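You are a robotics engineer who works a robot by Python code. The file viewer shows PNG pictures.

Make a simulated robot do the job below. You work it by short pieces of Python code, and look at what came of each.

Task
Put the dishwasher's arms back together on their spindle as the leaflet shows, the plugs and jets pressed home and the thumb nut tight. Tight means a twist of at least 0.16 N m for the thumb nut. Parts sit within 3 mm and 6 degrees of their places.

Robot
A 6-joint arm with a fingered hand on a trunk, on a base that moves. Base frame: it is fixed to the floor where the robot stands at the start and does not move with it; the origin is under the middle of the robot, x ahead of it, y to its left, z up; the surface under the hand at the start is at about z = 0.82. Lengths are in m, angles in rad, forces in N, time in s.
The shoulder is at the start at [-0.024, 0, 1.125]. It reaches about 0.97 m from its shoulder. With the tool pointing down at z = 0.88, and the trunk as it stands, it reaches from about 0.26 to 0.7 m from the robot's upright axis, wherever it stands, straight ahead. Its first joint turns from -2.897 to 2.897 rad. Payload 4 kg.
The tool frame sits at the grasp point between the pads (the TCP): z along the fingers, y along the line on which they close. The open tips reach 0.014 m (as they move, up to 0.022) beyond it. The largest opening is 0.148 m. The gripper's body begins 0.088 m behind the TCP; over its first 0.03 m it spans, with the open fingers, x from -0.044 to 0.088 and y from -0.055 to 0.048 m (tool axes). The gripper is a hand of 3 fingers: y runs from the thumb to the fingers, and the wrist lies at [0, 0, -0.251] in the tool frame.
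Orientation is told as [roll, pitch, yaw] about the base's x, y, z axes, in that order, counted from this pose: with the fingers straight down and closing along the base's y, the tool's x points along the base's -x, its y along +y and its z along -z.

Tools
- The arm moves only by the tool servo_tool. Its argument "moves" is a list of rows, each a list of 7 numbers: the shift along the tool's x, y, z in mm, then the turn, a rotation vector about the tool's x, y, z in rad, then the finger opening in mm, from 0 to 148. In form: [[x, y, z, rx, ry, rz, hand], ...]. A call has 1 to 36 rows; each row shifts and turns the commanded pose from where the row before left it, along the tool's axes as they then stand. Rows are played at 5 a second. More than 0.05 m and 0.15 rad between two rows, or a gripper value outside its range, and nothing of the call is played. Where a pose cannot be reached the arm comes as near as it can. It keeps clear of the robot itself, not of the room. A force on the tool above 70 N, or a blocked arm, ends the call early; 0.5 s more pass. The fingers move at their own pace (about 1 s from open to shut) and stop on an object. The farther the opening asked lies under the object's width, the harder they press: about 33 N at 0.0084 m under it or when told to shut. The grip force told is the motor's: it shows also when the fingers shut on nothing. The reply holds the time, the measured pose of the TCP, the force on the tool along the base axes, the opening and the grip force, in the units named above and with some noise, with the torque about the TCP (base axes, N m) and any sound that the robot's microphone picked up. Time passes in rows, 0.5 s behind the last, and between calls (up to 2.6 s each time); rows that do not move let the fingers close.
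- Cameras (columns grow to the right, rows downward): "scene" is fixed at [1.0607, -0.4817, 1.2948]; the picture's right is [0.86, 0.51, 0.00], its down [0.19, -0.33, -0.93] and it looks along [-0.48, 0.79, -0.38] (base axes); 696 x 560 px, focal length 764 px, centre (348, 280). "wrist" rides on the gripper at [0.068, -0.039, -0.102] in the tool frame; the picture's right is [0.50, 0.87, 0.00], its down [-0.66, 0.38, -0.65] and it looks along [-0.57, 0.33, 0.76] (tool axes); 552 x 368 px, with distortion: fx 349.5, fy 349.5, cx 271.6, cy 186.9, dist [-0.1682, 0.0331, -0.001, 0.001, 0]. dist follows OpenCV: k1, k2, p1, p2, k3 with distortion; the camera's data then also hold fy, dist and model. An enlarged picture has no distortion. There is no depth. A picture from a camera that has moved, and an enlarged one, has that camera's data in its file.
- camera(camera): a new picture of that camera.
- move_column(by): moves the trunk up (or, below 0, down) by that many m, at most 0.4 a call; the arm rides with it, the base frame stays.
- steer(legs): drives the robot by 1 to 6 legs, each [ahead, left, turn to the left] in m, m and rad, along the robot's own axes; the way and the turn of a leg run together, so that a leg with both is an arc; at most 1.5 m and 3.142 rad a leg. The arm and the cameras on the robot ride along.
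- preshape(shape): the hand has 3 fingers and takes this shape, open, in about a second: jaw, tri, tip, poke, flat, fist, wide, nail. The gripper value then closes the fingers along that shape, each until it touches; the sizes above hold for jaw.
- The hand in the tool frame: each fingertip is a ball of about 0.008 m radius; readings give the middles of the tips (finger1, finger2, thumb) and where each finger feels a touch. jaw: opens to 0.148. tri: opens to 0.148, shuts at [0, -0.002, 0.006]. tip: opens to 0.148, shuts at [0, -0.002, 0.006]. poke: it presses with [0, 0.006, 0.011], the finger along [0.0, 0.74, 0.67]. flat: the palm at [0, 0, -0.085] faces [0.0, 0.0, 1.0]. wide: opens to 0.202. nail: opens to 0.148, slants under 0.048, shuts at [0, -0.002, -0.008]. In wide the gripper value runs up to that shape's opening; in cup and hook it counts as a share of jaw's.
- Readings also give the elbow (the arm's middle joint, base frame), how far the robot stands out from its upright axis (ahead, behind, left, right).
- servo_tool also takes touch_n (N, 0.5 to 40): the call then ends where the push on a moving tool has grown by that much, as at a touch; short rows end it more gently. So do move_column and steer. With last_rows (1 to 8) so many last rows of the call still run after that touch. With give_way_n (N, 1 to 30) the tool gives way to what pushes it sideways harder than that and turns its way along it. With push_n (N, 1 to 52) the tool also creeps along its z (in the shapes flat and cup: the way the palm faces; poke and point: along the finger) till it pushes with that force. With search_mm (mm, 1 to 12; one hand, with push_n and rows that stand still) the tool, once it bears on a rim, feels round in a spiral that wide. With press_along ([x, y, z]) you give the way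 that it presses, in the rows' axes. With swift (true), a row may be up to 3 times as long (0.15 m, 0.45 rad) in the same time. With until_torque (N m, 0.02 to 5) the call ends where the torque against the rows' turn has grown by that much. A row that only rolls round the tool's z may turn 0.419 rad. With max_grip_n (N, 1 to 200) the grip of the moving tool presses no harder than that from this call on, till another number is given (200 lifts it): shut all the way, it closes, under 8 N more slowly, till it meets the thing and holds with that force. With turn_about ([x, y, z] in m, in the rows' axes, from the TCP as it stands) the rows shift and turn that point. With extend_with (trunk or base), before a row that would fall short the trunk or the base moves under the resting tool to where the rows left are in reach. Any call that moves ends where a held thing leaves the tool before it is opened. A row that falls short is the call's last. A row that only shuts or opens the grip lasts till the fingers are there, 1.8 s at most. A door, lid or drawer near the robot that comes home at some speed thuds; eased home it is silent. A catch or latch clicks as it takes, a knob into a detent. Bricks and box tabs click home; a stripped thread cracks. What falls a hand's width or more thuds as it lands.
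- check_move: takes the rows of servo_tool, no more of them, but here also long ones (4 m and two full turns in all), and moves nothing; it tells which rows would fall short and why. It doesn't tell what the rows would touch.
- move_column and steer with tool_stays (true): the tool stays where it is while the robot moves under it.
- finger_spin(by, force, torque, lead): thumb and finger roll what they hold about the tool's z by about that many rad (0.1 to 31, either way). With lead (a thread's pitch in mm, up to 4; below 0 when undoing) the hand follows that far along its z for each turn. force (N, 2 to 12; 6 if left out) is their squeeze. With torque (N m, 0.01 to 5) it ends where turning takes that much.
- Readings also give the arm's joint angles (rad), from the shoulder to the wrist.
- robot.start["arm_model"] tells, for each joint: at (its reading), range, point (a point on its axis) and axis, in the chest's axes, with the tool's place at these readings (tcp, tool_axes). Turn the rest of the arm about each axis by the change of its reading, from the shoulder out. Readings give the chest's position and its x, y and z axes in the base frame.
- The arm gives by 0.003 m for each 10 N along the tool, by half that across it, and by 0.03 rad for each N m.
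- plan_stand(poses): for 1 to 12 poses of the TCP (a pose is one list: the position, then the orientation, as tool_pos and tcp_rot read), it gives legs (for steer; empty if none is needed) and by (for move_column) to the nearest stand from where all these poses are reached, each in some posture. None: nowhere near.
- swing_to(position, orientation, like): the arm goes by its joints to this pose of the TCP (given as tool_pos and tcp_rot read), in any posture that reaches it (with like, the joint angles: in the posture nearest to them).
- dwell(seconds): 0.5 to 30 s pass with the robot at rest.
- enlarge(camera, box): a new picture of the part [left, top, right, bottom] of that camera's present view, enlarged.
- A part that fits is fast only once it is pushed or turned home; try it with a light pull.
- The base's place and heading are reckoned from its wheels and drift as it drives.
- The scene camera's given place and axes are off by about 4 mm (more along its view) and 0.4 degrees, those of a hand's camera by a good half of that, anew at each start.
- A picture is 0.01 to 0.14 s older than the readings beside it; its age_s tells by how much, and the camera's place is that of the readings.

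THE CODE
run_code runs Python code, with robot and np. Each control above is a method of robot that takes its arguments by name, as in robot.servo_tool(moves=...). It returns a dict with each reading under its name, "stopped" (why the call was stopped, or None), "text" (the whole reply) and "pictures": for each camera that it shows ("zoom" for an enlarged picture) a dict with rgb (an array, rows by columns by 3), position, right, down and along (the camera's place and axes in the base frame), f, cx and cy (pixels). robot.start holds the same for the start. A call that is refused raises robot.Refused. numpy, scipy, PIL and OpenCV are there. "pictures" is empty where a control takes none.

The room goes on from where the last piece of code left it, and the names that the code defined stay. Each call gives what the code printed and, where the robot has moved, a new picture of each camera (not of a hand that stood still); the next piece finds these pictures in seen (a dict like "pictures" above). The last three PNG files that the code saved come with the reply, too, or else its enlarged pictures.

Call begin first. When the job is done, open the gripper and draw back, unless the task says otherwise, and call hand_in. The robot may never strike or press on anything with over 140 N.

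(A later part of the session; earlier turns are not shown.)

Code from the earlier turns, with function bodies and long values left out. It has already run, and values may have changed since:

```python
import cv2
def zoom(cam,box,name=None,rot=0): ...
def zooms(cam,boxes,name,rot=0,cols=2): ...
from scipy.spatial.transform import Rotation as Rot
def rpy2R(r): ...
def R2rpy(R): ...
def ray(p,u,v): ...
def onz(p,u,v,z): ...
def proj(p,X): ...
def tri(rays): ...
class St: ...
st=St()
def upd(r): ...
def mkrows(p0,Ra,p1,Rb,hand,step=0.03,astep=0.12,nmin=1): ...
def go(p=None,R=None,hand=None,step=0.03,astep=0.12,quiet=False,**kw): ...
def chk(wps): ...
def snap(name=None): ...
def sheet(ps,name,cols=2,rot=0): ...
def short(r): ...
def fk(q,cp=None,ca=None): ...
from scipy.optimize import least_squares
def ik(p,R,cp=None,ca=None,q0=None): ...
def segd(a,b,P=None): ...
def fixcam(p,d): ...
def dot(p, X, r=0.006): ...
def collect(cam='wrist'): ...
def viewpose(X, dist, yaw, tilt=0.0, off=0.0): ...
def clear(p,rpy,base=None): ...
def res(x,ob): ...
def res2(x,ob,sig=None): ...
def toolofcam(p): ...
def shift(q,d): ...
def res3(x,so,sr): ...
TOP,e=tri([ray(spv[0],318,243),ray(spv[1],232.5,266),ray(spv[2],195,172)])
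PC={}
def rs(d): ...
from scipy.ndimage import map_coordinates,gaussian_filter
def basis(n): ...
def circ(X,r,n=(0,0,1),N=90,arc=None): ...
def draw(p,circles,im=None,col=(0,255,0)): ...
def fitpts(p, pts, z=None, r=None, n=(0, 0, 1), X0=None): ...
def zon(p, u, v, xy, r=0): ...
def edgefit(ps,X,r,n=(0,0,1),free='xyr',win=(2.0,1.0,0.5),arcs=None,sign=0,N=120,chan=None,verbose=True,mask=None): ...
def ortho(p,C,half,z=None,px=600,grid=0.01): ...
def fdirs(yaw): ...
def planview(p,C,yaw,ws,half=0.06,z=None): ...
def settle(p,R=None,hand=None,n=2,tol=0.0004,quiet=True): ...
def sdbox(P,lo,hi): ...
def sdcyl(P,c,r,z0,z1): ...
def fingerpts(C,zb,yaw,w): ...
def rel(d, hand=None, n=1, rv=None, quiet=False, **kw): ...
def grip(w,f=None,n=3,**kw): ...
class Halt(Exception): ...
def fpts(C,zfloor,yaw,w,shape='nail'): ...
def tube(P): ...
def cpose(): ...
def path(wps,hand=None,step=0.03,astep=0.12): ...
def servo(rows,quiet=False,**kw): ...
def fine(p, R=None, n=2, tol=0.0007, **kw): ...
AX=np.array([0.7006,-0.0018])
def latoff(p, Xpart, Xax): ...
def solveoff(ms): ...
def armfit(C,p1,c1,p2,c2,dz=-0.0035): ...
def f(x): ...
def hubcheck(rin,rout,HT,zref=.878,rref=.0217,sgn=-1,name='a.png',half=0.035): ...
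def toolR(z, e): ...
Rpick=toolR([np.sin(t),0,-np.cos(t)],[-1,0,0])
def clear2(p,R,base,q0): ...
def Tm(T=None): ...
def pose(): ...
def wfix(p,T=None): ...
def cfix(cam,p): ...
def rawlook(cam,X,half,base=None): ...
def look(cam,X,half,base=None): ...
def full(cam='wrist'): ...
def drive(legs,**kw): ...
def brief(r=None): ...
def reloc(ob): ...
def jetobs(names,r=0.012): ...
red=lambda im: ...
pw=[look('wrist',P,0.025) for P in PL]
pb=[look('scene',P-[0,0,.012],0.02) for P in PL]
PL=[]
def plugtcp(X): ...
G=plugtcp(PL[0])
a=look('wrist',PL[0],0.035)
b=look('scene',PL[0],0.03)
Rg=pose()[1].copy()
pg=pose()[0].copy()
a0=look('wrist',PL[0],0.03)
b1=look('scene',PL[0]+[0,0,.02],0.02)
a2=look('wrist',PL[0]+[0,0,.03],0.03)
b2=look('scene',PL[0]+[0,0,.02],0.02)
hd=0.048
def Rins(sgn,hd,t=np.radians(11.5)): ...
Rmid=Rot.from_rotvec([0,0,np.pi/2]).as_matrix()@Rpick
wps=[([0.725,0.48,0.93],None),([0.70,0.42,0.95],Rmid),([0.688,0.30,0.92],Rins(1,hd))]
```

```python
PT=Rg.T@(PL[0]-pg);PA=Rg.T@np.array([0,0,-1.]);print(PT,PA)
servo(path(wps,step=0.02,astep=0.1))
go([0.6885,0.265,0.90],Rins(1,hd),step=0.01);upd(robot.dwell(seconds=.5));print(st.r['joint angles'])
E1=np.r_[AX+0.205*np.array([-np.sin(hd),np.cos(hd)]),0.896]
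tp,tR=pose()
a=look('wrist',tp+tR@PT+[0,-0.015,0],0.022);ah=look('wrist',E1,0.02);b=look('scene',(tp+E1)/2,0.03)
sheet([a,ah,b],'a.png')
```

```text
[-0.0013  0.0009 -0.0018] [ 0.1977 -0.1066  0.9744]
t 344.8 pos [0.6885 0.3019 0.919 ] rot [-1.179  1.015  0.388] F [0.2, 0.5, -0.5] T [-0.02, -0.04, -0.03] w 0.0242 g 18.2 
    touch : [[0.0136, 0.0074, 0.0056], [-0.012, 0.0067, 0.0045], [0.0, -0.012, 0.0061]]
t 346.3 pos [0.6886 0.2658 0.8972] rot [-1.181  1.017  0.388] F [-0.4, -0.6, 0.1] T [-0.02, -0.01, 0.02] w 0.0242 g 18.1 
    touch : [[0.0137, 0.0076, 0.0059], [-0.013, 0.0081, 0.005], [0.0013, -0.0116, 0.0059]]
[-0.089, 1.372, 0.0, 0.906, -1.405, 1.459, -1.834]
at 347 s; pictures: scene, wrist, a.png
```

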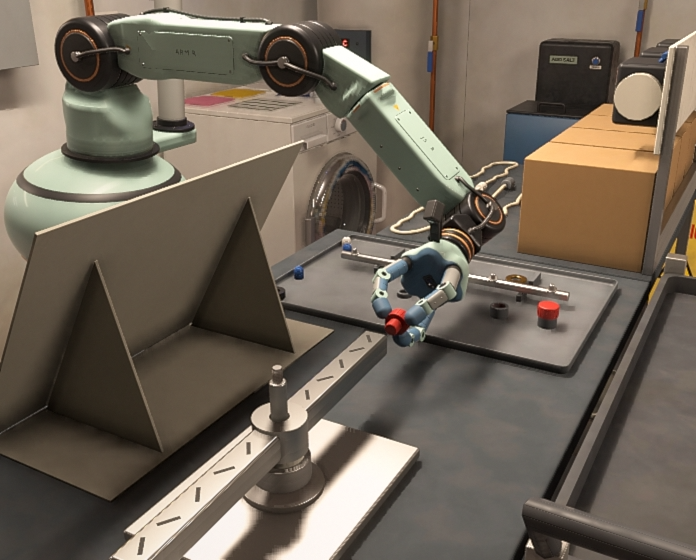

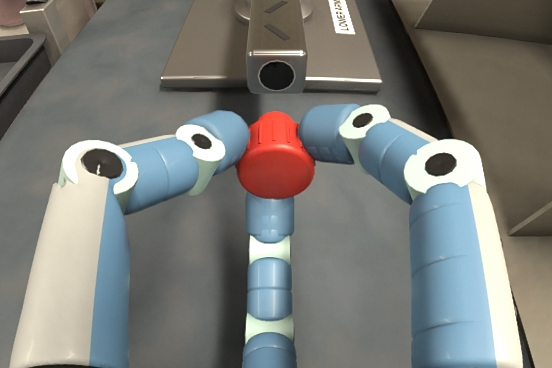

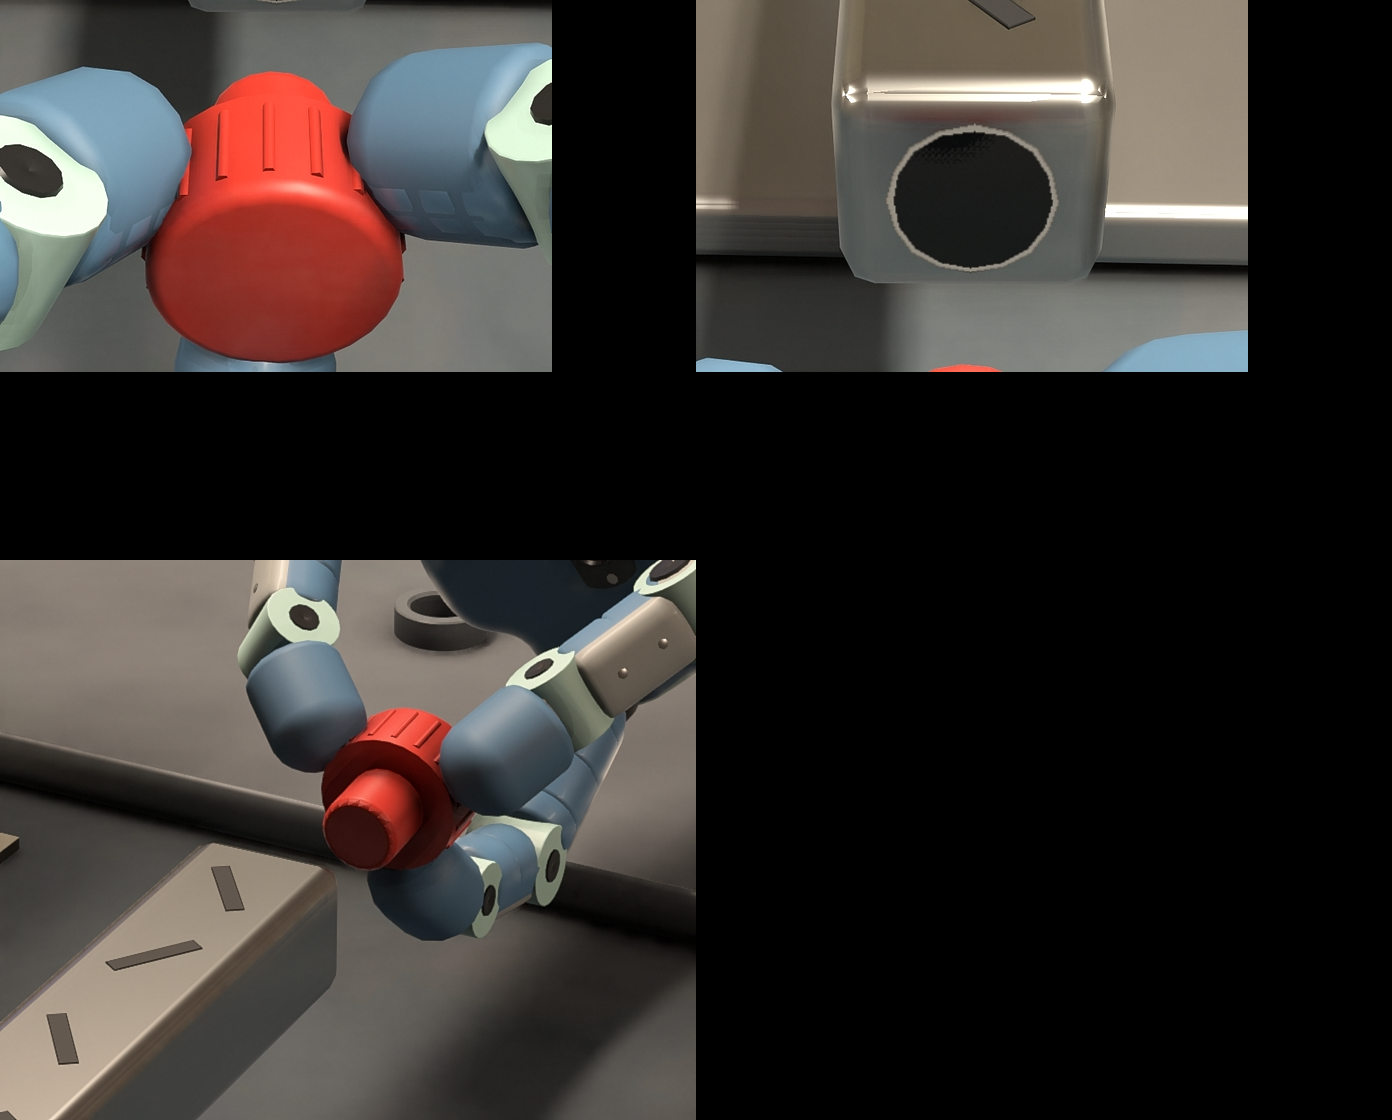

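```python
def redmask(p):
    im=p['rgb'].astype(float);return (im[...,0]>1.9*im[...,1]+6)&(im[...,0]>1.9*im[...,2])
def outline(p,mask,step=4,skipblue=True):
    m=cv2.morphologyEx(mask.astype(np.uint8),cv2.MORPH_CLOSE,np.ones((5,5)))
    cs,_=cv2.findContours(m,cv2.RETR_EXTERNAL,cv2.CHAIN_APPROX_NONE)
    H,Wd=m.shape;c=min([c for c in cs if len(c)>100],key=lambda c:np.linalg.norm(c[:,0].mean(0)-[Wd/2,H/2]))[:,0]
    g=gaussian_filter(m.astype(float),2);gy,gx=np.gradient(g);im=gaussian_filter(p['rgb'].astype(float),(1,1,0));out=[]
    for u,v in c[::step]:
        if min(u,v)<3 or u>Wd-4 or v>H-4: continue
        n=-np.array([gx[v,u],gy[v,u]]);n/=np.linalg.norm(n)+1e-9;q=np.clip(np.round([u,v]+n*5).astype(int),0,[Wd-1,H-1]);col=im[q[1],q[0]]
        out.append((u+.5*n[0],v+.5*n[1],col[2]>col[0]*1.12 or col.max()<45))
    o=np.array(out);return o[o[:,2]==0,:2] if skipblue else o[:,:2]
def rbox(r,h,R,h0,h1,f):
    a=r-(R-f);b=np.abs(h-(h0+h1)/2)-((h1-h0)/2-f)
    return np.hypot(np.maximum(a,0),np.maximum(b,0))+np.minimum(np.maximum(a,b),0)-f
PD=dict(R=.0143,H=.0155,rs=.008,L=.0145)
def plugsdf(r,h,D=None):
    D=D or PD
    head=np.where(h<D['H']/2,rbox(r,h,D['R'],0,D['H'],.002),rbox(r,h,D['R'],0,D['H'],.0003))
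    return np.minimum(head,rbox(r,h,D['rs'],.005,D['H']+D['L'],.001))
def silres(rays,X,A,sdf):
    O,D=rays;t0=((X+A*.012-O)*D).sum(1);ts=t0[:,None]+np.linspace(-.035,.035,351)
    P=O[:,None]+ts[...,None]*D[:,None]-X;h=P@A;r=np.linalg.norm(P-h[...,None]*A,axis=2)
    return sdf(r,h).min(1)*1000
def mkrays(p,pts):
    rr=[ray(p,*q) for q in pts];return np.array([r[0] for r in rr]),np.array([r[1] for r in rr])
def silfit(ps,ptss,X,A,sdf,dims=None,sig=0.001):
    R=[mkrays(p,q) for p,q in zip(ps,ptss)];u,v,A=basis(A);dk=list(dims) if dims else []
    def un(x):
        B=A+x[3]*u+x[4]*v;return X+x[:3],B/np.linalg.norm(B)
    def f(x):
        Y,B=un(x);S=(lambda r,h:sdf(r,h,{**dims,**{k:dims[k]+x[8+i] for i,k in enumerate(dk)}})) if dims else sdf
        return np.concatenate([silres(R[i],Y+(x[5:8] if i else 0),B,S) for i in range(len(R))]+[x[5:8]/sig*.3,x[3:5]/0.3*.3,x[8:]/.002*.3])
    x=np.zeros(8+len(dk))
    for fs in(1.,.15): s=least_squares(f,x,x_scale=1e-3,diff_step=None,loss='soft_l1' if fs==1 else 'cauchy',f_scale=fs,jac='3-point');x=s.x
    Y,B=un(x);print('fit',Y,B,'2nd cam shift',x[5:8]*1000,'inl',(abs(s.fun)<.2).mean().round(2),{k:round((dims[k]+x[8+i])*1000,2) for i,k in enumerate(dk)})
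    return Y,B,x
def dpts(p,pts,im=None):
    im=p['rgb'].copy() if im is None else im
    for u,v in pts: cv2.circle(im,(int(u),int(v)),1,(255,255,0),-1)
    return im
def plugdraw(p,Y,B,pts=[]): return dpts(p,pts,draw(p,[(Y+B*.002,PD['R'],B),(Y+B*PD['H'],PD['R'],B),(Y+B*(PD['H']+PD['L']),PD['rs']-.001,B)]))
oa=outline(a,redmask(a));ob_=outline(b,redmask(b))
Y,B,x=silfit([a,b],[oa,ob_],tp+tR@PT,tR@PA,plugsdf,dims=PD)
for i,k in enumerate(PD): PD[k]+=x[8+i]
print('hole ray on z',onz(ah,276.5,198,.896),'slot',onz(b,227.5,328,.909))
sheet([plugdraw(a,Y,B,oa),plugdraw(b,Y+x[5:8],B,ob_)],'a.png')
```

```text
fit [0.688  0.2698 0.8974] [ 0.06   -0.9966 -0.0567] 2nd cam shift [-0.5551 -0.279  -0.2306] inl 0.64 {'R': np.float64(14.38), 'H': np.float64(4.2), 'rs': np.float64(9.46), 'L': np.float64(23.07)}
hole ray on z [0.6904 0.2039 0.896 ] slot [0.6912 0.1832 0.909 ]
at 347 s; pictures: a.png
```

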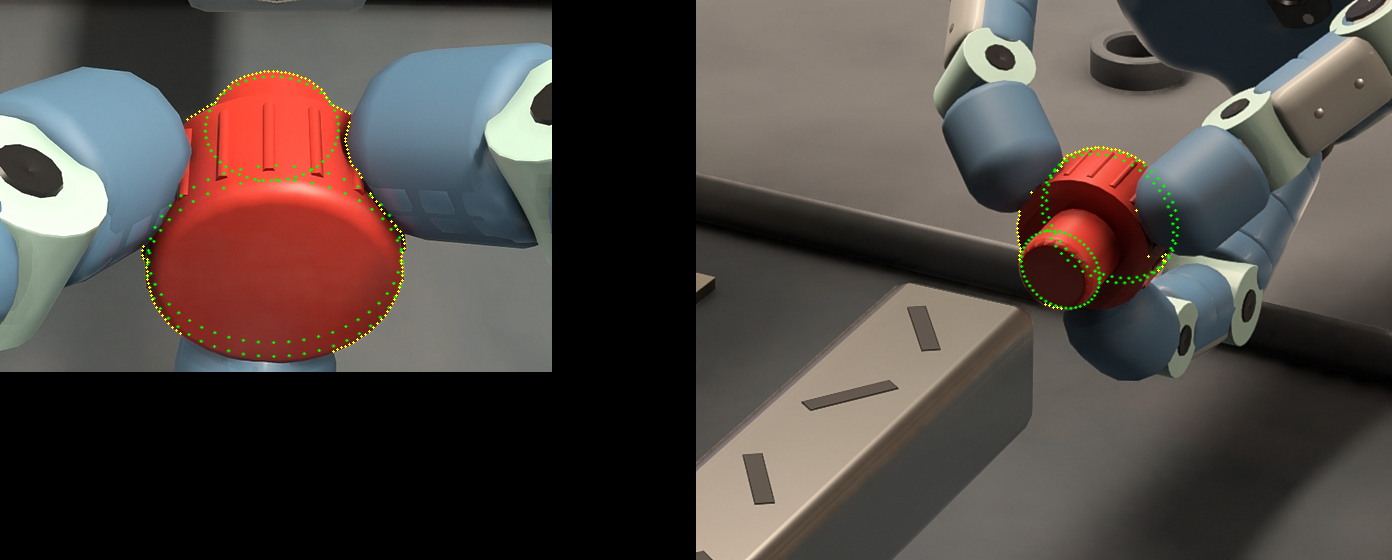

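```python
def outline(p,mask,step=4,skipblue=True):
    m=cv2.morphologyEx(mask.astype(np.uint8),cv2.MORPH_CLOSE,np.ones((5,5)))
    cs,_=cv2.findContours(m,cv2.RETR_EXTERNAL,cv2.CHAIN_APPROX_NONE)
    H,Wd=m.shape;c=min([c for c in cs if len(c)>100],key=lambda c:np.linalg.norm(c[:,0].mean(0)-[Wd/2,H/2]))[:,0]
    g=gaussian_filter(m.astype(float),2);gy,gx=np.gradient(g);im=gaussian_filter(p['rgb'].astype(float),(1,1,0));out=[]
    for u,v in c[::step]:
        if min(u,v)<3 or u>Wd-4 or v>H-4: continue
        n=-np.array([gx[v,u],gy[v,u]]);n/=np.linalg.norm(n)+1e-9;bad=False
        for d in(5,8,11):
            q=np.clip(np.round([u,v]+n*d).astype(int),0,[Wd-1,H-1]);col=im[q[1],q[0]];bad|=col[2]>col[0]*1.12
        if not(bad and skipblue): out.append((u+.2*n[0],v+.2*n[1]))
    return np.array(out)
PD=dict(R=.01438,H=.0155,rs=.0082,L=.014)
oa=outline(a,redmask(a));ob_=outline(b,redmask(b))
sd2=lambda r,h,D=None: plugsdf(r,h,{**PD,**(D or {})})
Y,B,x=silfit([a,b],[oa,ob_],Y,tR@PA,sd2,dims=dict(rs=.0082,L=.014))
sheet([cv2.resize(plugdraw(a,Y,B,oa),None,fx=1.5,fy=1.5),cv2.resize(plugdraw(b,Y+x[5:8],B,ob_)[100:372,240:560],None,fx=2,fy=2)],'a.png')
```

```text
fit [0.6881 0.2704 0.8987] [ 0.0482 -0.996  -0.0753] 2nd cam shift [-1.226  -0.0916 -1.8487] inl 0.74 {'rs': np.float64(7.89), 'L': np.float64(13.58)}
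at 347 s; pictures: a.png
```

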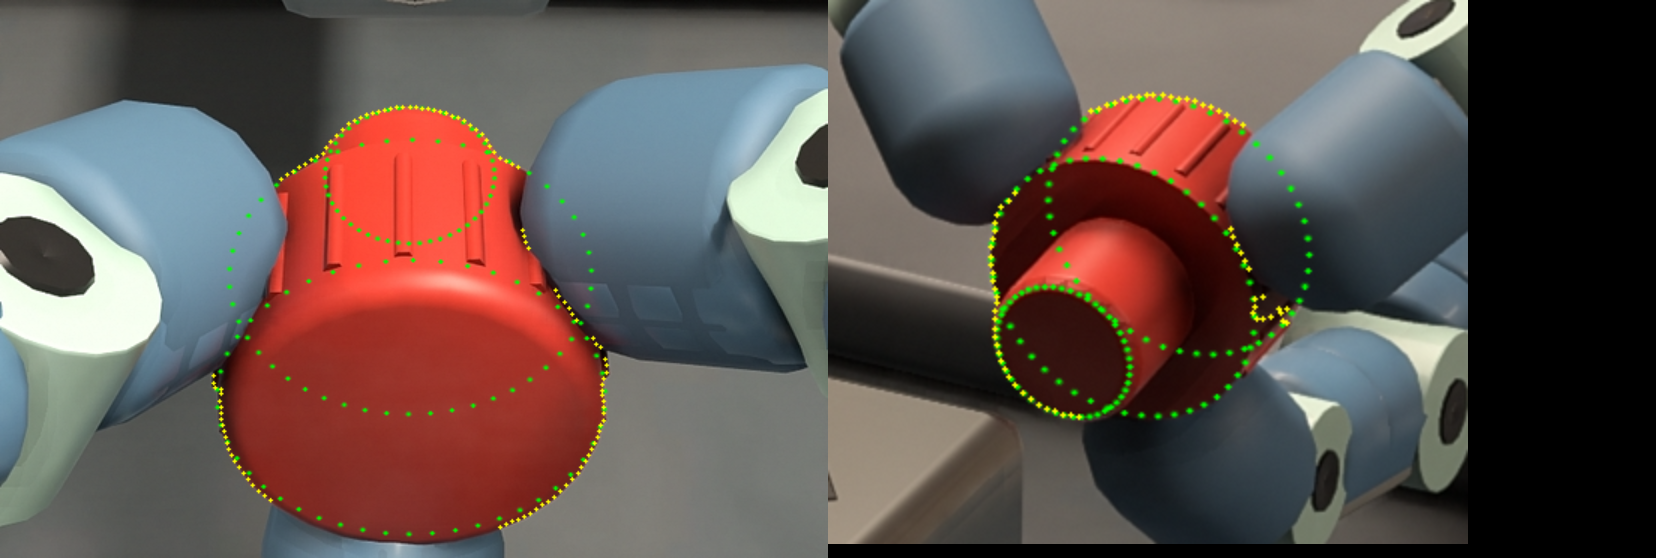

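```python
PD.update(rs=.0079,L=.0136);PLEN=PD['H']+PD['L']
tp,tR=pose();Ys=Y+x[5:8]
PT=tR.T@(Y-tp);PA=tR.T@B;PTs=tR.T@(Ys-tp)
def rotto(a,b):
    v=np.cross(a,b);return Rot.from_rotvec(v/(np.linalg.norm(v)+1e-12)*np.arctan2(np.linalg.norm(v),a@b))
hd=0.051;dA=np.array([-np.sin(hd),np.cos(hd),0]);E1=np.r_[AX,0.8955]+0.205*dA
def bring(tipnow,B,tipgoal,Bgoal,n=8,**kw):
    rot=rotto(B,Bgoal);tp,_=pose();newtip=tp+rot.apply(tipnow-tp)
    return rel(tipgoal-newtip,n=n,rv=rot.as_rotvec(),**kw)
bring(Ys+B*PLEN,B,E1+dA*0.006,-dA,n=10,touch_n=3);upd(robot.dwell(seconds=.5))
def plugmeas(E,scene=True,sgn=1):
    tp,tR=pose();Y0=tp+tR@PT;B0=tR@PA
    a=look('wrist',Y0+B0*.018,0.024);oa=outline(a,redmask(a));ps=[a];os_=[oa]
    if scene:
        b=look('scene',Y0+B0*.025,0.025);ps.append(b);os_.append(outline(b,redmask(b)))
    Y,B,x=silfit(ps,os_,Y0,B0,plugsdf)
    ims=[cv2.resize(plugdraw(a,Y,B,oa),None,fx=1.5,fy=1.5)]
    if scene: ims.append(plugdraw(b,Y+x[5:8],B,os_[1]))
    sheet(ims,'a.png');return Y,B,x[5:8],ps
Y,B,sh,(a,b)=plugmeas(E1)
```

```text
t 349.3 pos [0.6894 0.2352 0.8986] rot [-1.32   1.04   0.263] F [-1.2, -0.4, -0.5] T [0.02, 0.03, -0.03] w 0.0243 g 17.7 
    touch : [[0.0141, 0.0075, 0.0055], [-0.012, 0.0083, 0.0052], [0.0015, -0.0115, 0.0058]]
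fit [0.6884 0.2394 0.8992] [ 0.0469 -0.9979  0.045 ] 2nd cam shift [-1.543  -0.1311 -3.3145] inl 0.52 {}
at 350 s; pictures: scene, wrist, a.png
```

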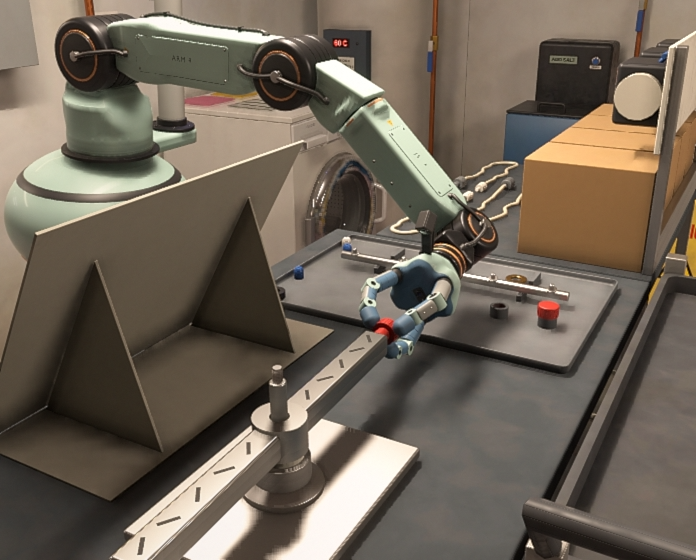

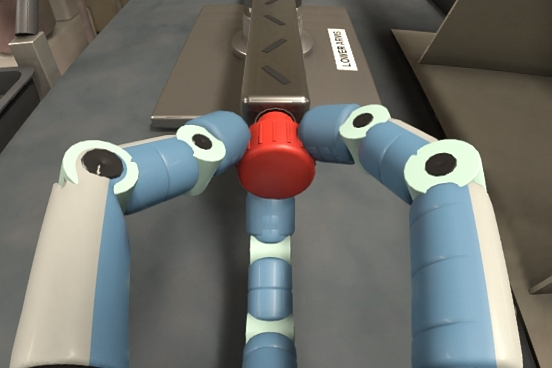

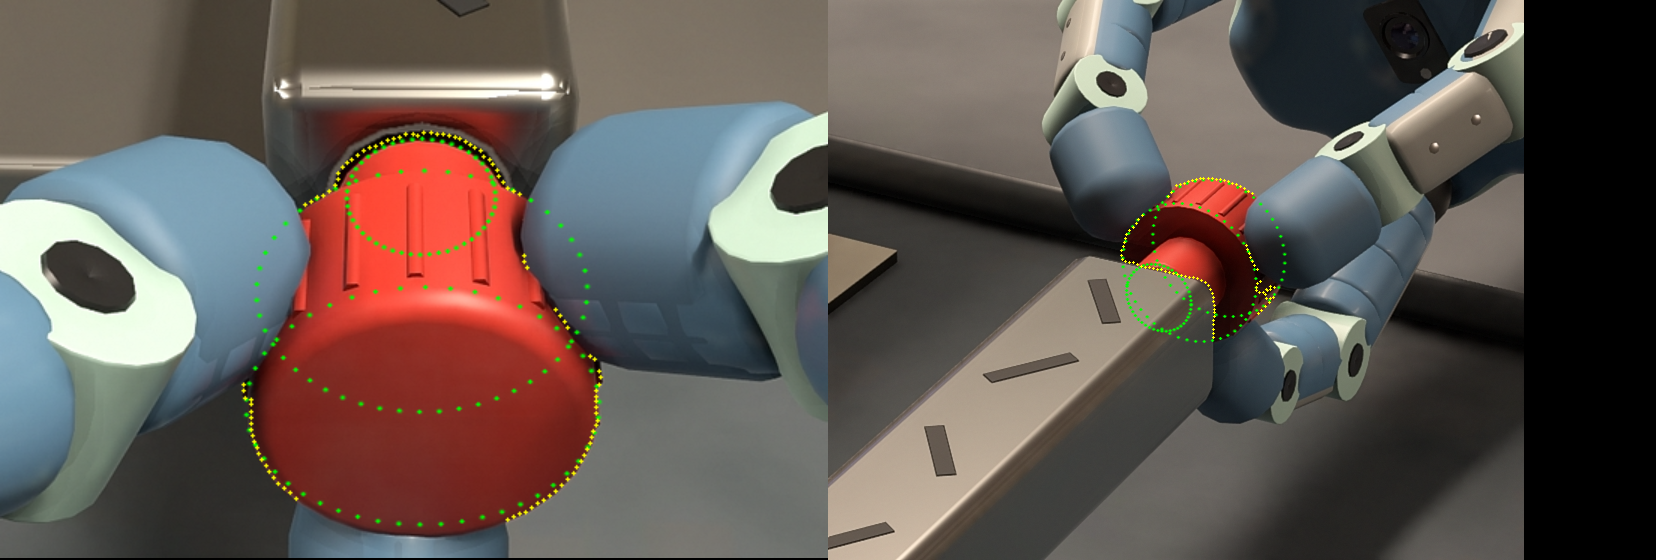

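```python
def redmask(p,th=55):
    im=p['rgb'].astype(float);return (im[...,0]>1.9*im[...,1]+6)&(im[...,0]>1.9*im[...,2])&(im[...,0]>th)
PD['R']=.0145
tp,tR=pose();fine(tp+[0,0,-0.003],n=3,tol=0.0005)
def plugmeas(scene=True):
    tp,tR=pose();Y0=tp+tR@PT;B0=tR@PA
    a=look('wrist',Y0+B0*.018,0.024);oa=outline(a,redmask(a,75))
    Y,B,x=silfit([a],[oa],Y0,B0,plugsdf);print('expected',Y0,B0)
    ims=[cv2.resize(plugdraw(a,Y,B,oa),None,fx=1.5,fy=1.5)];b=None
    if scene:
        b=look('scene',Y0+B0*.025,0.02);ims.append(plugdraw(b,Y0,B0))
    sheet(ims,'a.png');return Y,B,a,b
Y,B,a,b=plugmeas()
```

```text
t 352.5 pos [0.688  0.2342 0.8953] rot [-1.32   1.04   0.265] F [-0.8, -0.1, -0.2] T [0.0, -0.01, -0.04] w 0.0239 g 18.4 
    touch : [[0.0142, 0.0079, 0.0055], [-0.0121, 0.0081, 0.0052], [0.0, -0.0115, 0.0059]]
fit [0.6842 0.2352 0.8888] [ 0.0837 -0.9723  0.2183] 2nd cam shift [0. 0. 0.] inl 0.58 {}
expected [0.6875 0.2385 0.8963] [ 0.0456 -0.999   0.0032]
at 352 s; pictures: scene, wrist, a.png
```

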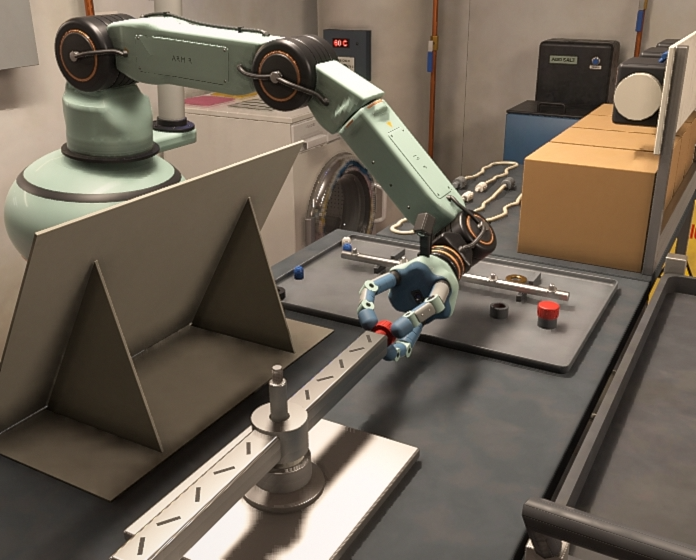

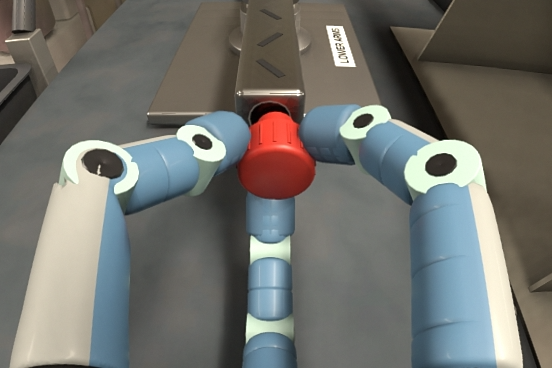

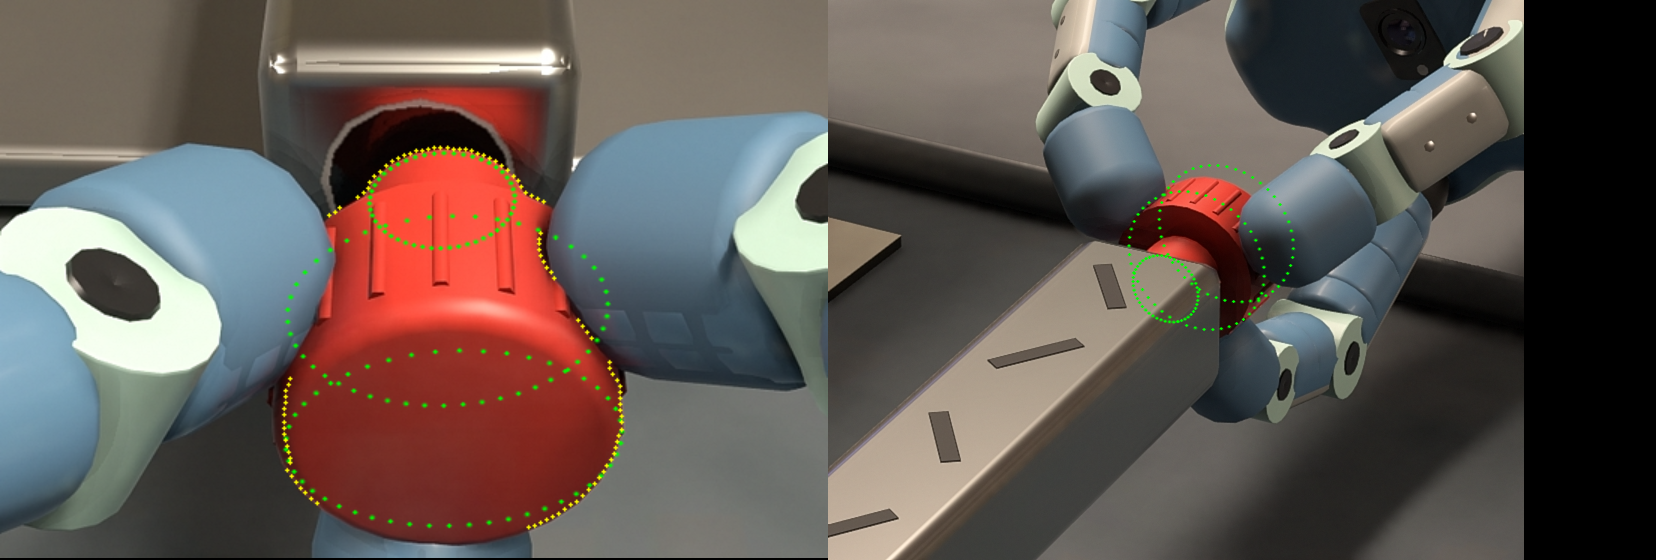

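```python
tp,tR=pose();rel([0.0014,-0.002,0.0004],n=3);upd(robot.dwell(seconds=.5))
def plugview(scene=True):
    tp,tR=pose();Y0=tp+tR@PT;B0=tR@PA
    ims=[cv2.resize(look('wrist',Y0+B0*.02,0.022)['rgb'],None,fx=1.5,fy=1.5)]
    if scene: ims.append(look('scene',Y0+B0*.025,0.02))
    return ims
sheet(plugview(),'a.png')
```

```text
t 353.6 pos [0.6896 0.232  0.8948] rot [-1.32   1.04   0.265] F [0.4, 0.6, -0.4] T [-0.02, 0.0, -0.02] w 0.0239 g 18.4 
    touch : [[0.0145, 0.0077, 0.0055], [-0.0126, 0.0078, 0.0048], [0.0004, -0.0122, 0.0064]]
at 354 s; pictures: scene, wrist, a.png
```

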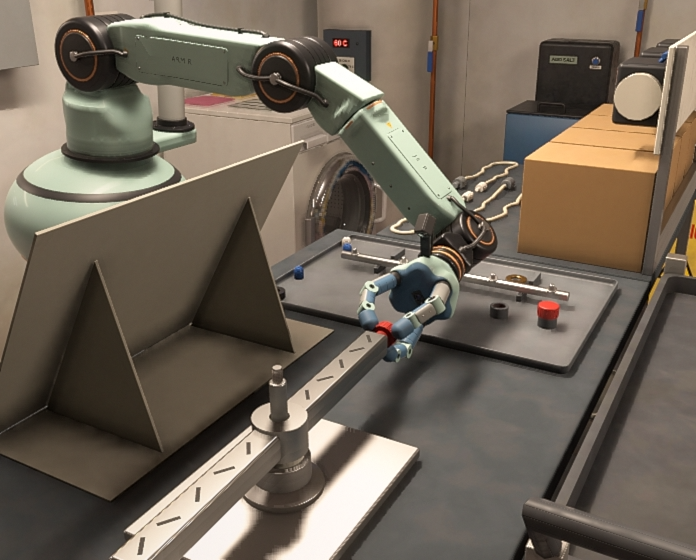

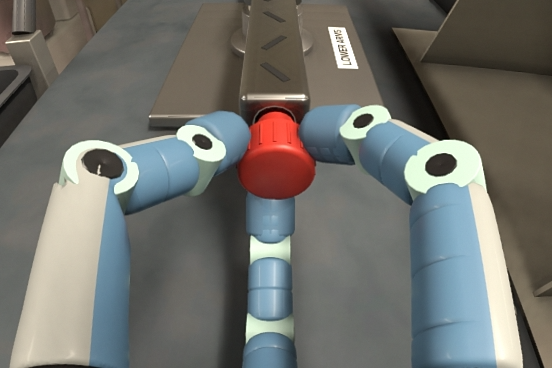

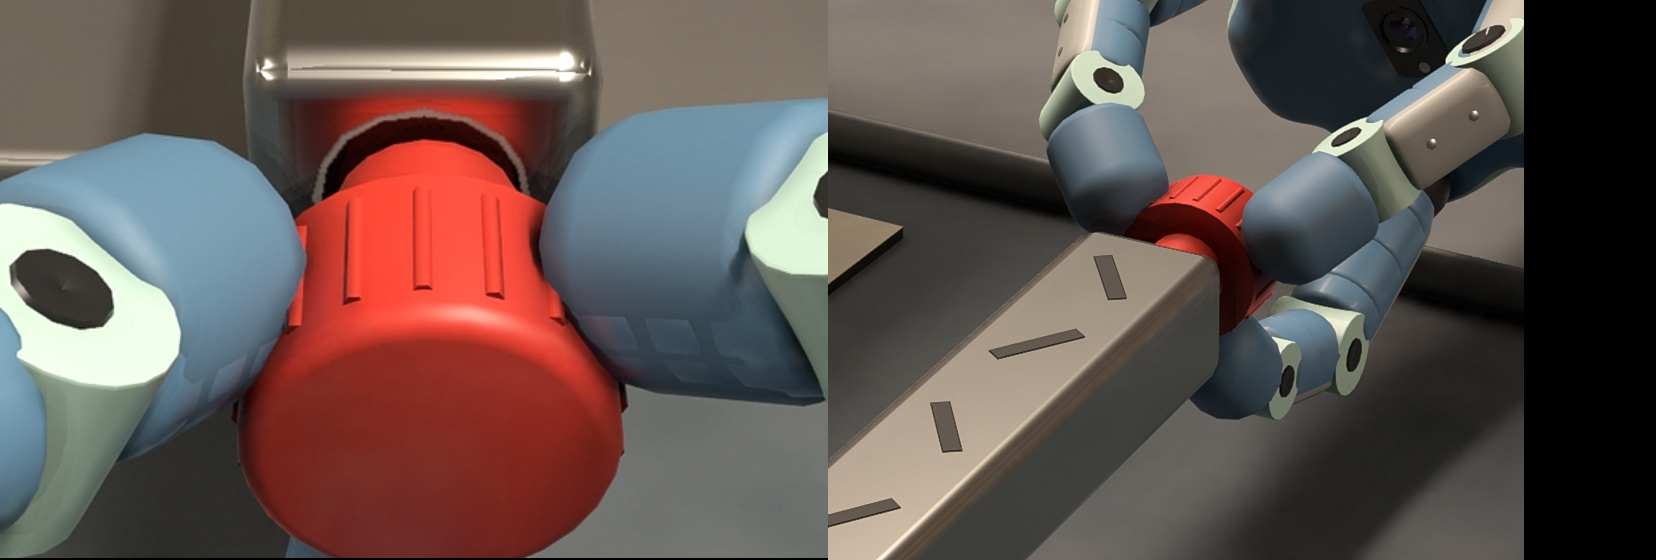

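```python
r=rel(-dA*0.018+[0,0,0.0008],n=18,touch_n=4)
sheet(plugview(),'a.png')
```

```text
t 356.7 pos [0.6901 0.2237 0.8952] rot [-1.322  1.04   0.263] F [0.4, -0.8, 0.9] T [-0.02, -0.01, 0.03] w 0.024 g 18.2 STOP stopped in row 11: the force on the tool changed by as much as was asked; the commanded pose now lies on the row's line, as far along as the tool got
    touch : [[0.0139, 0.0092, 0.0061], [-0.0124, 0.0079, 0.0041], [0.0018, -0.0123, 0.0062]]
at 357 s; pictures: scene, wrist, a.png
```

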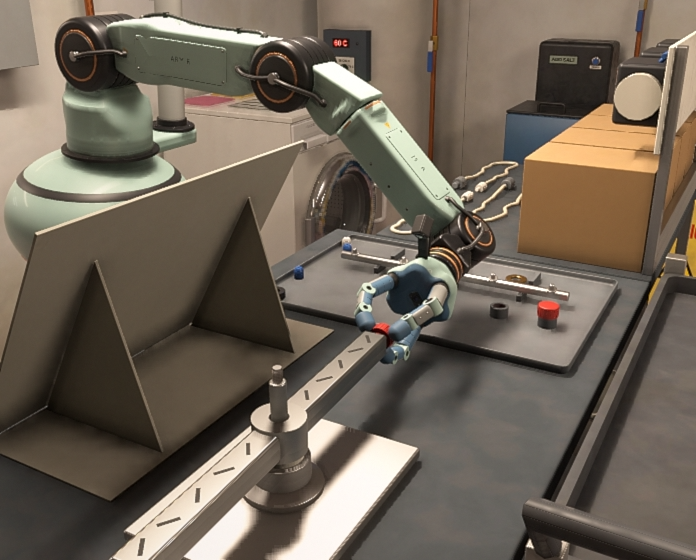

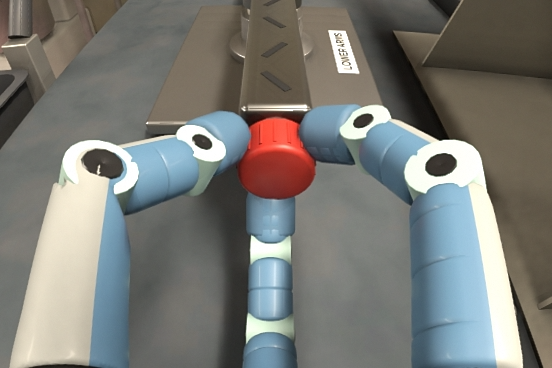

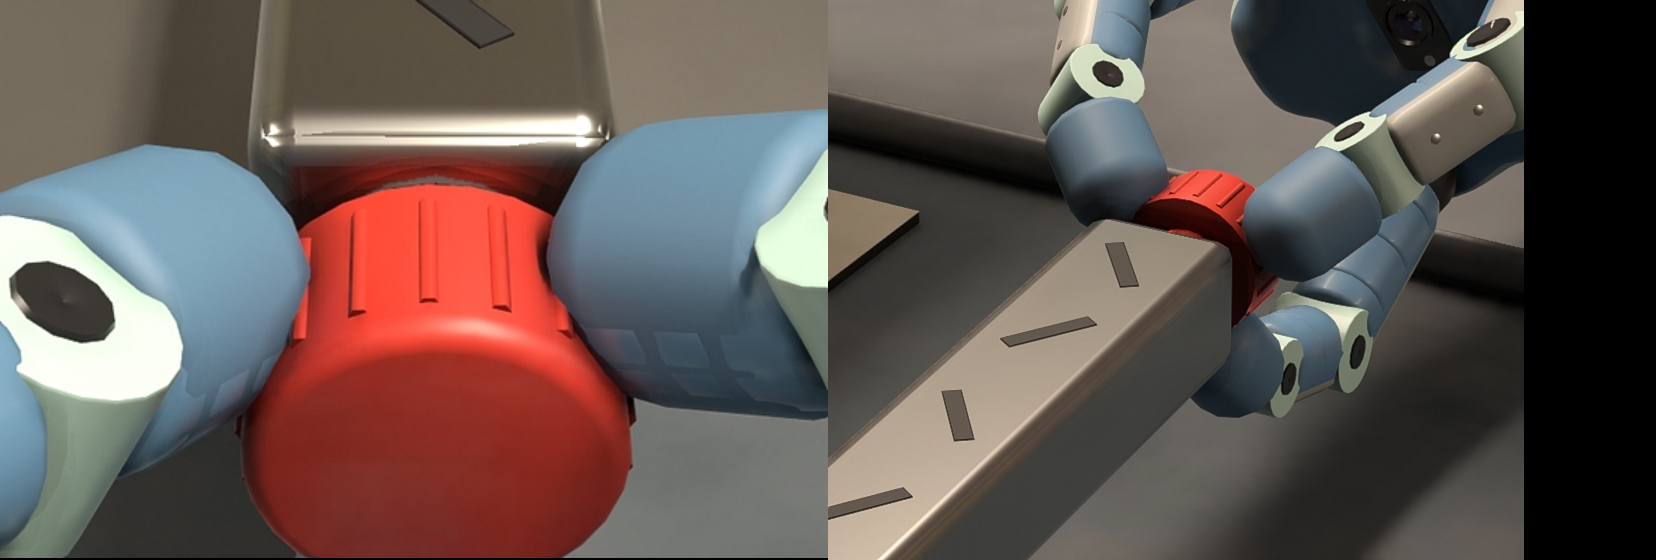

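```python
def platecheck():
    p=look('scene',PC['++'],0.01);q=look('scene',TOP,0.01);X,_=edgefit([q],TOP,.004,free='xy',win=(2,1,.4),verbose=False);print('spindle top moved mm',(X-TOP)*1000)
platecheck()
r=rel(-dA*0.016,n=16,touch_n=18)
sheet(plugview(),'a.png');platecheck()
```

```text
spindle top moved mm [-0.2372  0.2225  0.    ]
t 360.4 pos [0.691  0.2182 0.8965] rot [-1.328  1.04   0.259] F [-0.7, 17.7, -0.5] T [-0.07, 0.01, -0.14] w 0.025 g 18.0 
    touch : [[0.0147, 0.0068, 0.0072], [-0.0119, 0.0082, 0.0038], [-0.0007, -0.0117, 0.0047]]
spindle top moved mm [-0.2388  0.2205  0.    ]
at 360 s; pictures: scene, wrist, a.png
```

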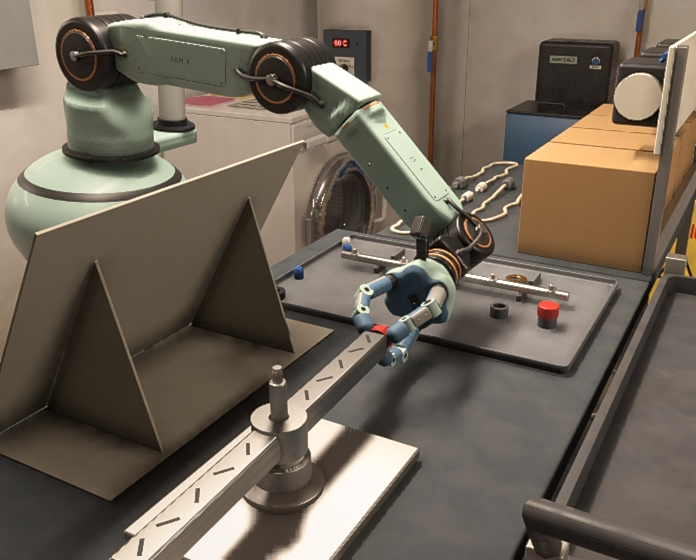

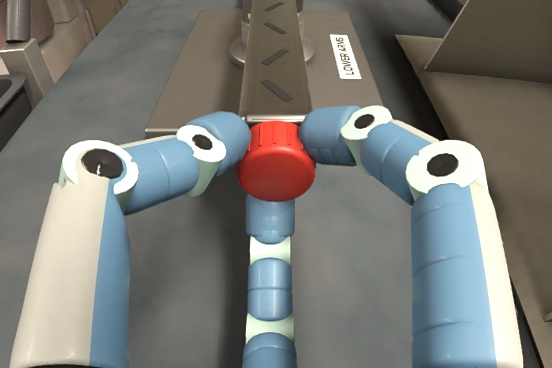

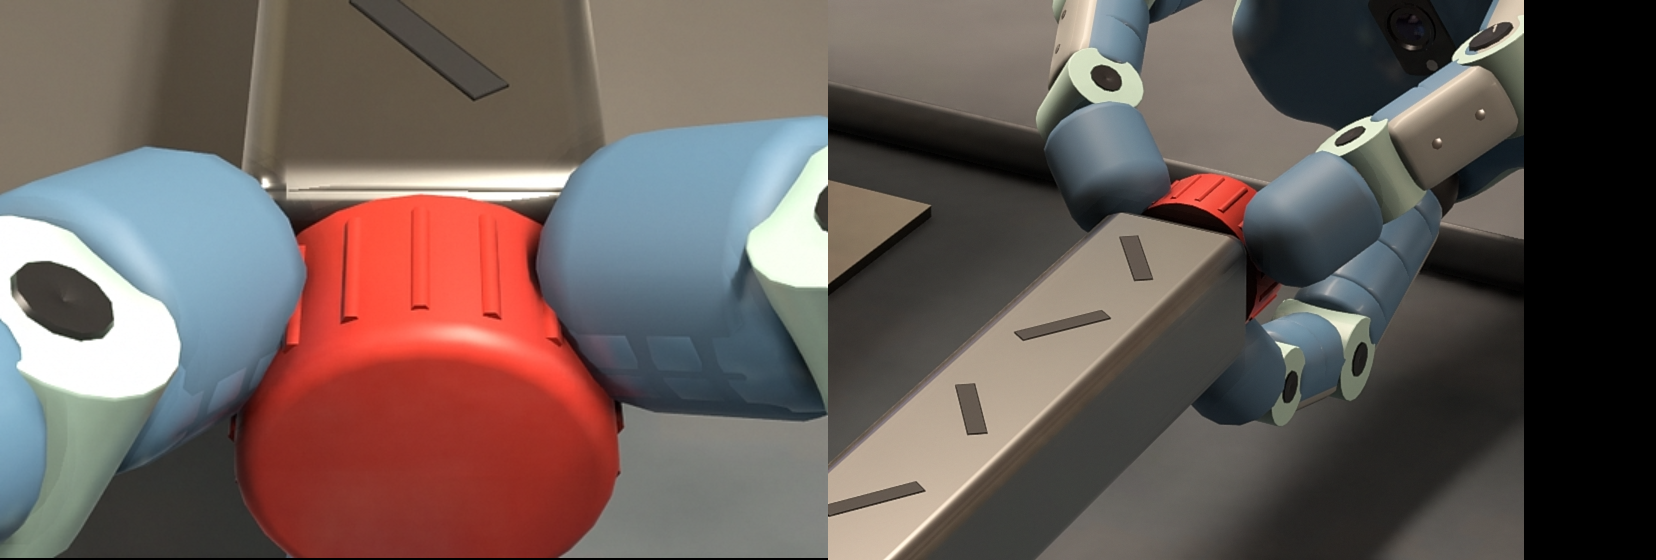

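```python
grip(0,33,n=2)
for i in range(3):
    r=rel(-dA*0.0035,n=4);platecheck()
    if r['wrist_force'][1]>30: break
sheet(plugview(),'a.png')
```

```text
t 361.3 pos [0.6909 0.2178 0.8966] rot [-1.33   1.039  0.257] F [-1.27, 16.88, 0.15] T [-0.08, -0.02, -0.15] w 0.0254 g 32.7 
    touch : [[0.0155, 0.0078, 0.0071], [-0.0118, 0.0079, 0.0035], [0.0001, -0.0123, 0.006]]
t 362.3 pos [0.6903 0.2166 0.8965] rot [-1.333  1.042  0.258] F [-1.4, 20.7, 0.3] T [-0.13, 0.01, -0.16] w 0.0257 g 32.8 
    touch : [[0.0136, 0.0074, 0.0065], [-0.0129, 0.0084, 0.0041], [0.0, -0.0125, 0.0049]]
spindle top moved mm [-0.2403  0.222   0.    ]
t 363.2 pos [0.6919 0.216  0.896 ] rot [-1.334  1.041  0.255] F [-2.5, 26.0, 0.5] T [-0.14, 0.07, -0.16] w 0.0263 g 33.2 
    touch : [[0.0137, 0.0087, 0.0079], [-0.0134, 0.0071, 0.0043], [0.0003, -0.012, 0.0044]]
spindle top moved mm [-0.2398  0.2126  0.    ]
t 364.4 pos [0.6936 0.2122 0.8963] rot [-1.334  1.043  0.255] F [-1.9, 26.7, 0.3] T [-0.16, 0.01, -0.18] w 0.0262 g 33.1 
    touch : [[0.0143, 0.0084, 0.0069], [-0.0138, 0.0064, 0.0037], [0.0002, -0.0124, 0.0044]]
    heard : snap
spindle top moved mm [ 0.071  -3.6658  0.    ]
at 364 s; pictures: scene, wrist, a.png
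```

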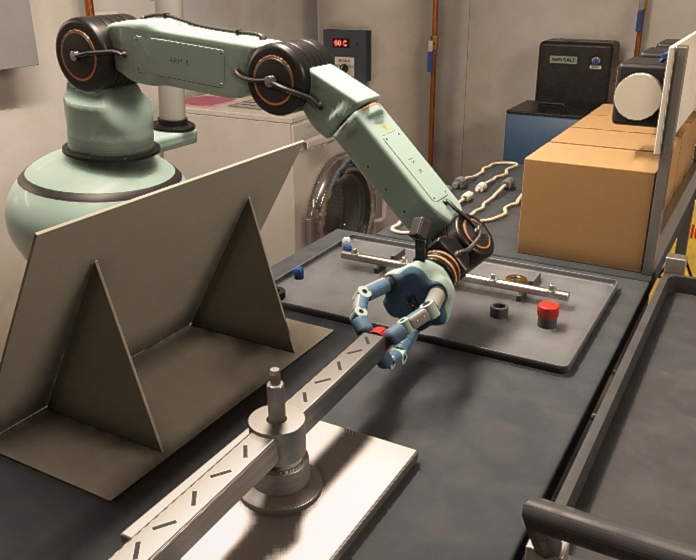

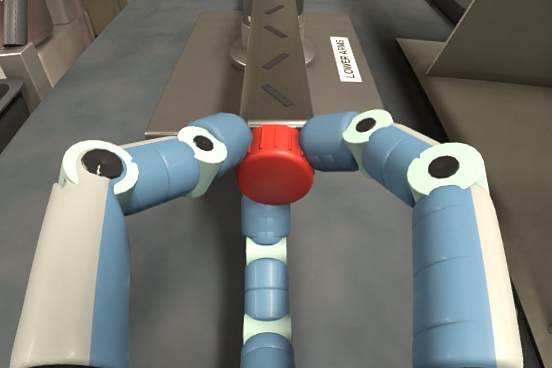

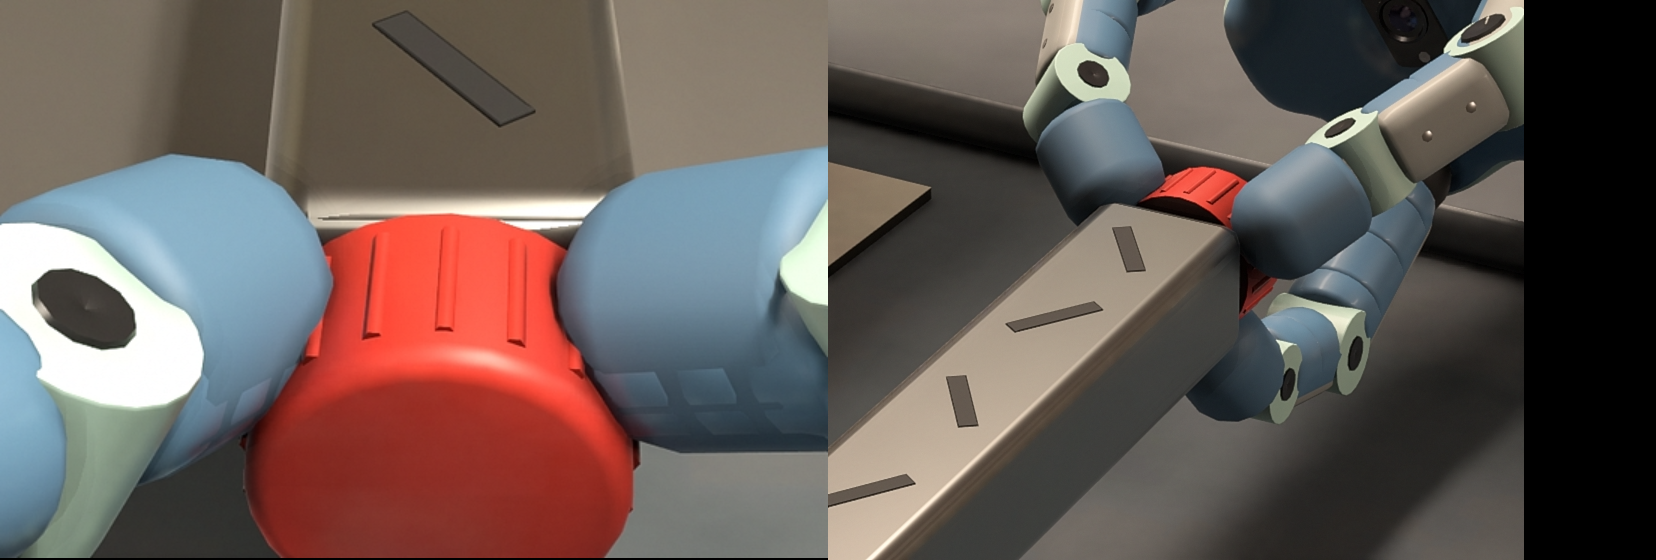

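```python
r=rel(dA*0.010,n=5)
r=rel(dA*0.004,n=2)
```

```text
t 365.5 pos [0.6934 0.2127 0.896 ] rot [-1.331  1.041  0.256] F [-0.3, 11.0, 0.5] T [-0.07, 0.02, -0.05] w 0.026 g 33.1 
    touch : [[0.0136, 0.0081, 0.0054], [-0.0144, 0.007, 0.0047], [0.0001, -0.0119, 0.0052]]
t 366.2 pos [0.6909 0.2128 0.8963] rot [-1.329  1.043  0.256] F [-0.5, 3.1, -0.9] T [-0.09, 0.01, -0.07] w 0.026 g 33.2 
    touch : [[0.0132, 0.0078, 0.0057], [-0.0133, 0.007, 0.0041], [0.0002, -0.0119, 0.0044]]
at 366 s; pictures: scene, wrist
```

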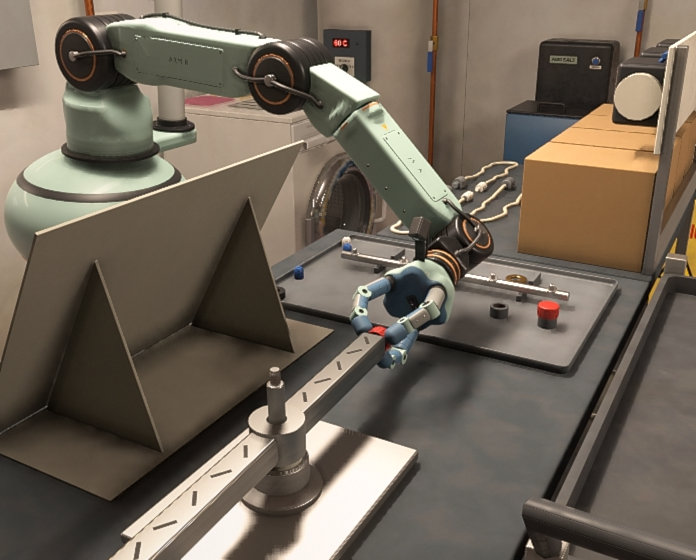

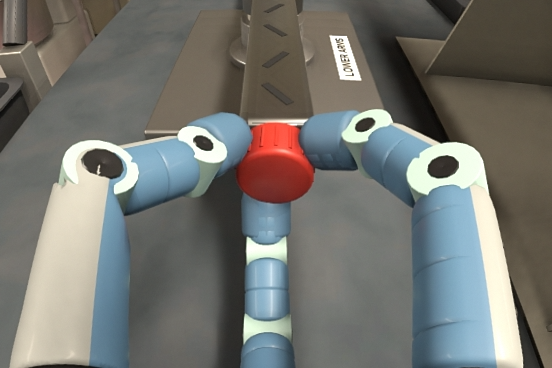

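```python
grip(48,n=4);st.cmd=None
r=rel(dA*0.03+[0,0,0.012],n=5)
r=rel([0,-0.02,0.05],n=5,rv=[0.5,0,0])
upd(robot.dwell(seconds=.5))
E1=np.array([0.692,0.2,0.8955])
a=look('wrist',E1,0.022);b=look('scene',E1,0.02)
sheet([cv2.resize(a['rgb'],None,fx=1.5,fy=1.5),b],'a.png')
```

```text
t 367.9 pos [0.6913 0.2121 0.8965] rot [-1.321  1.039  0.267] F [-0.38, 1.48, -0.11] T [0.0, 0.02, 0.01] w 0.0497 g 0.0 
t 369.2 pos [0.6916 0.2434 0.9077] rot [-1.323  1.039  0.267] F [0.6, -0.9, 0.3] T [0.01, -0.02, 0.02] w 0.0495 g 0.1 
t 370.6 pos [0.6896 0.2229 0.957 ] rot [-0.633  0.764  0.824] F [-0.4, -0.1, 0.5] T [0.02, -0.02, -0.01] w 0.0495 g 0.0
at 371 s; pictures: scene, wrist, a.png
```

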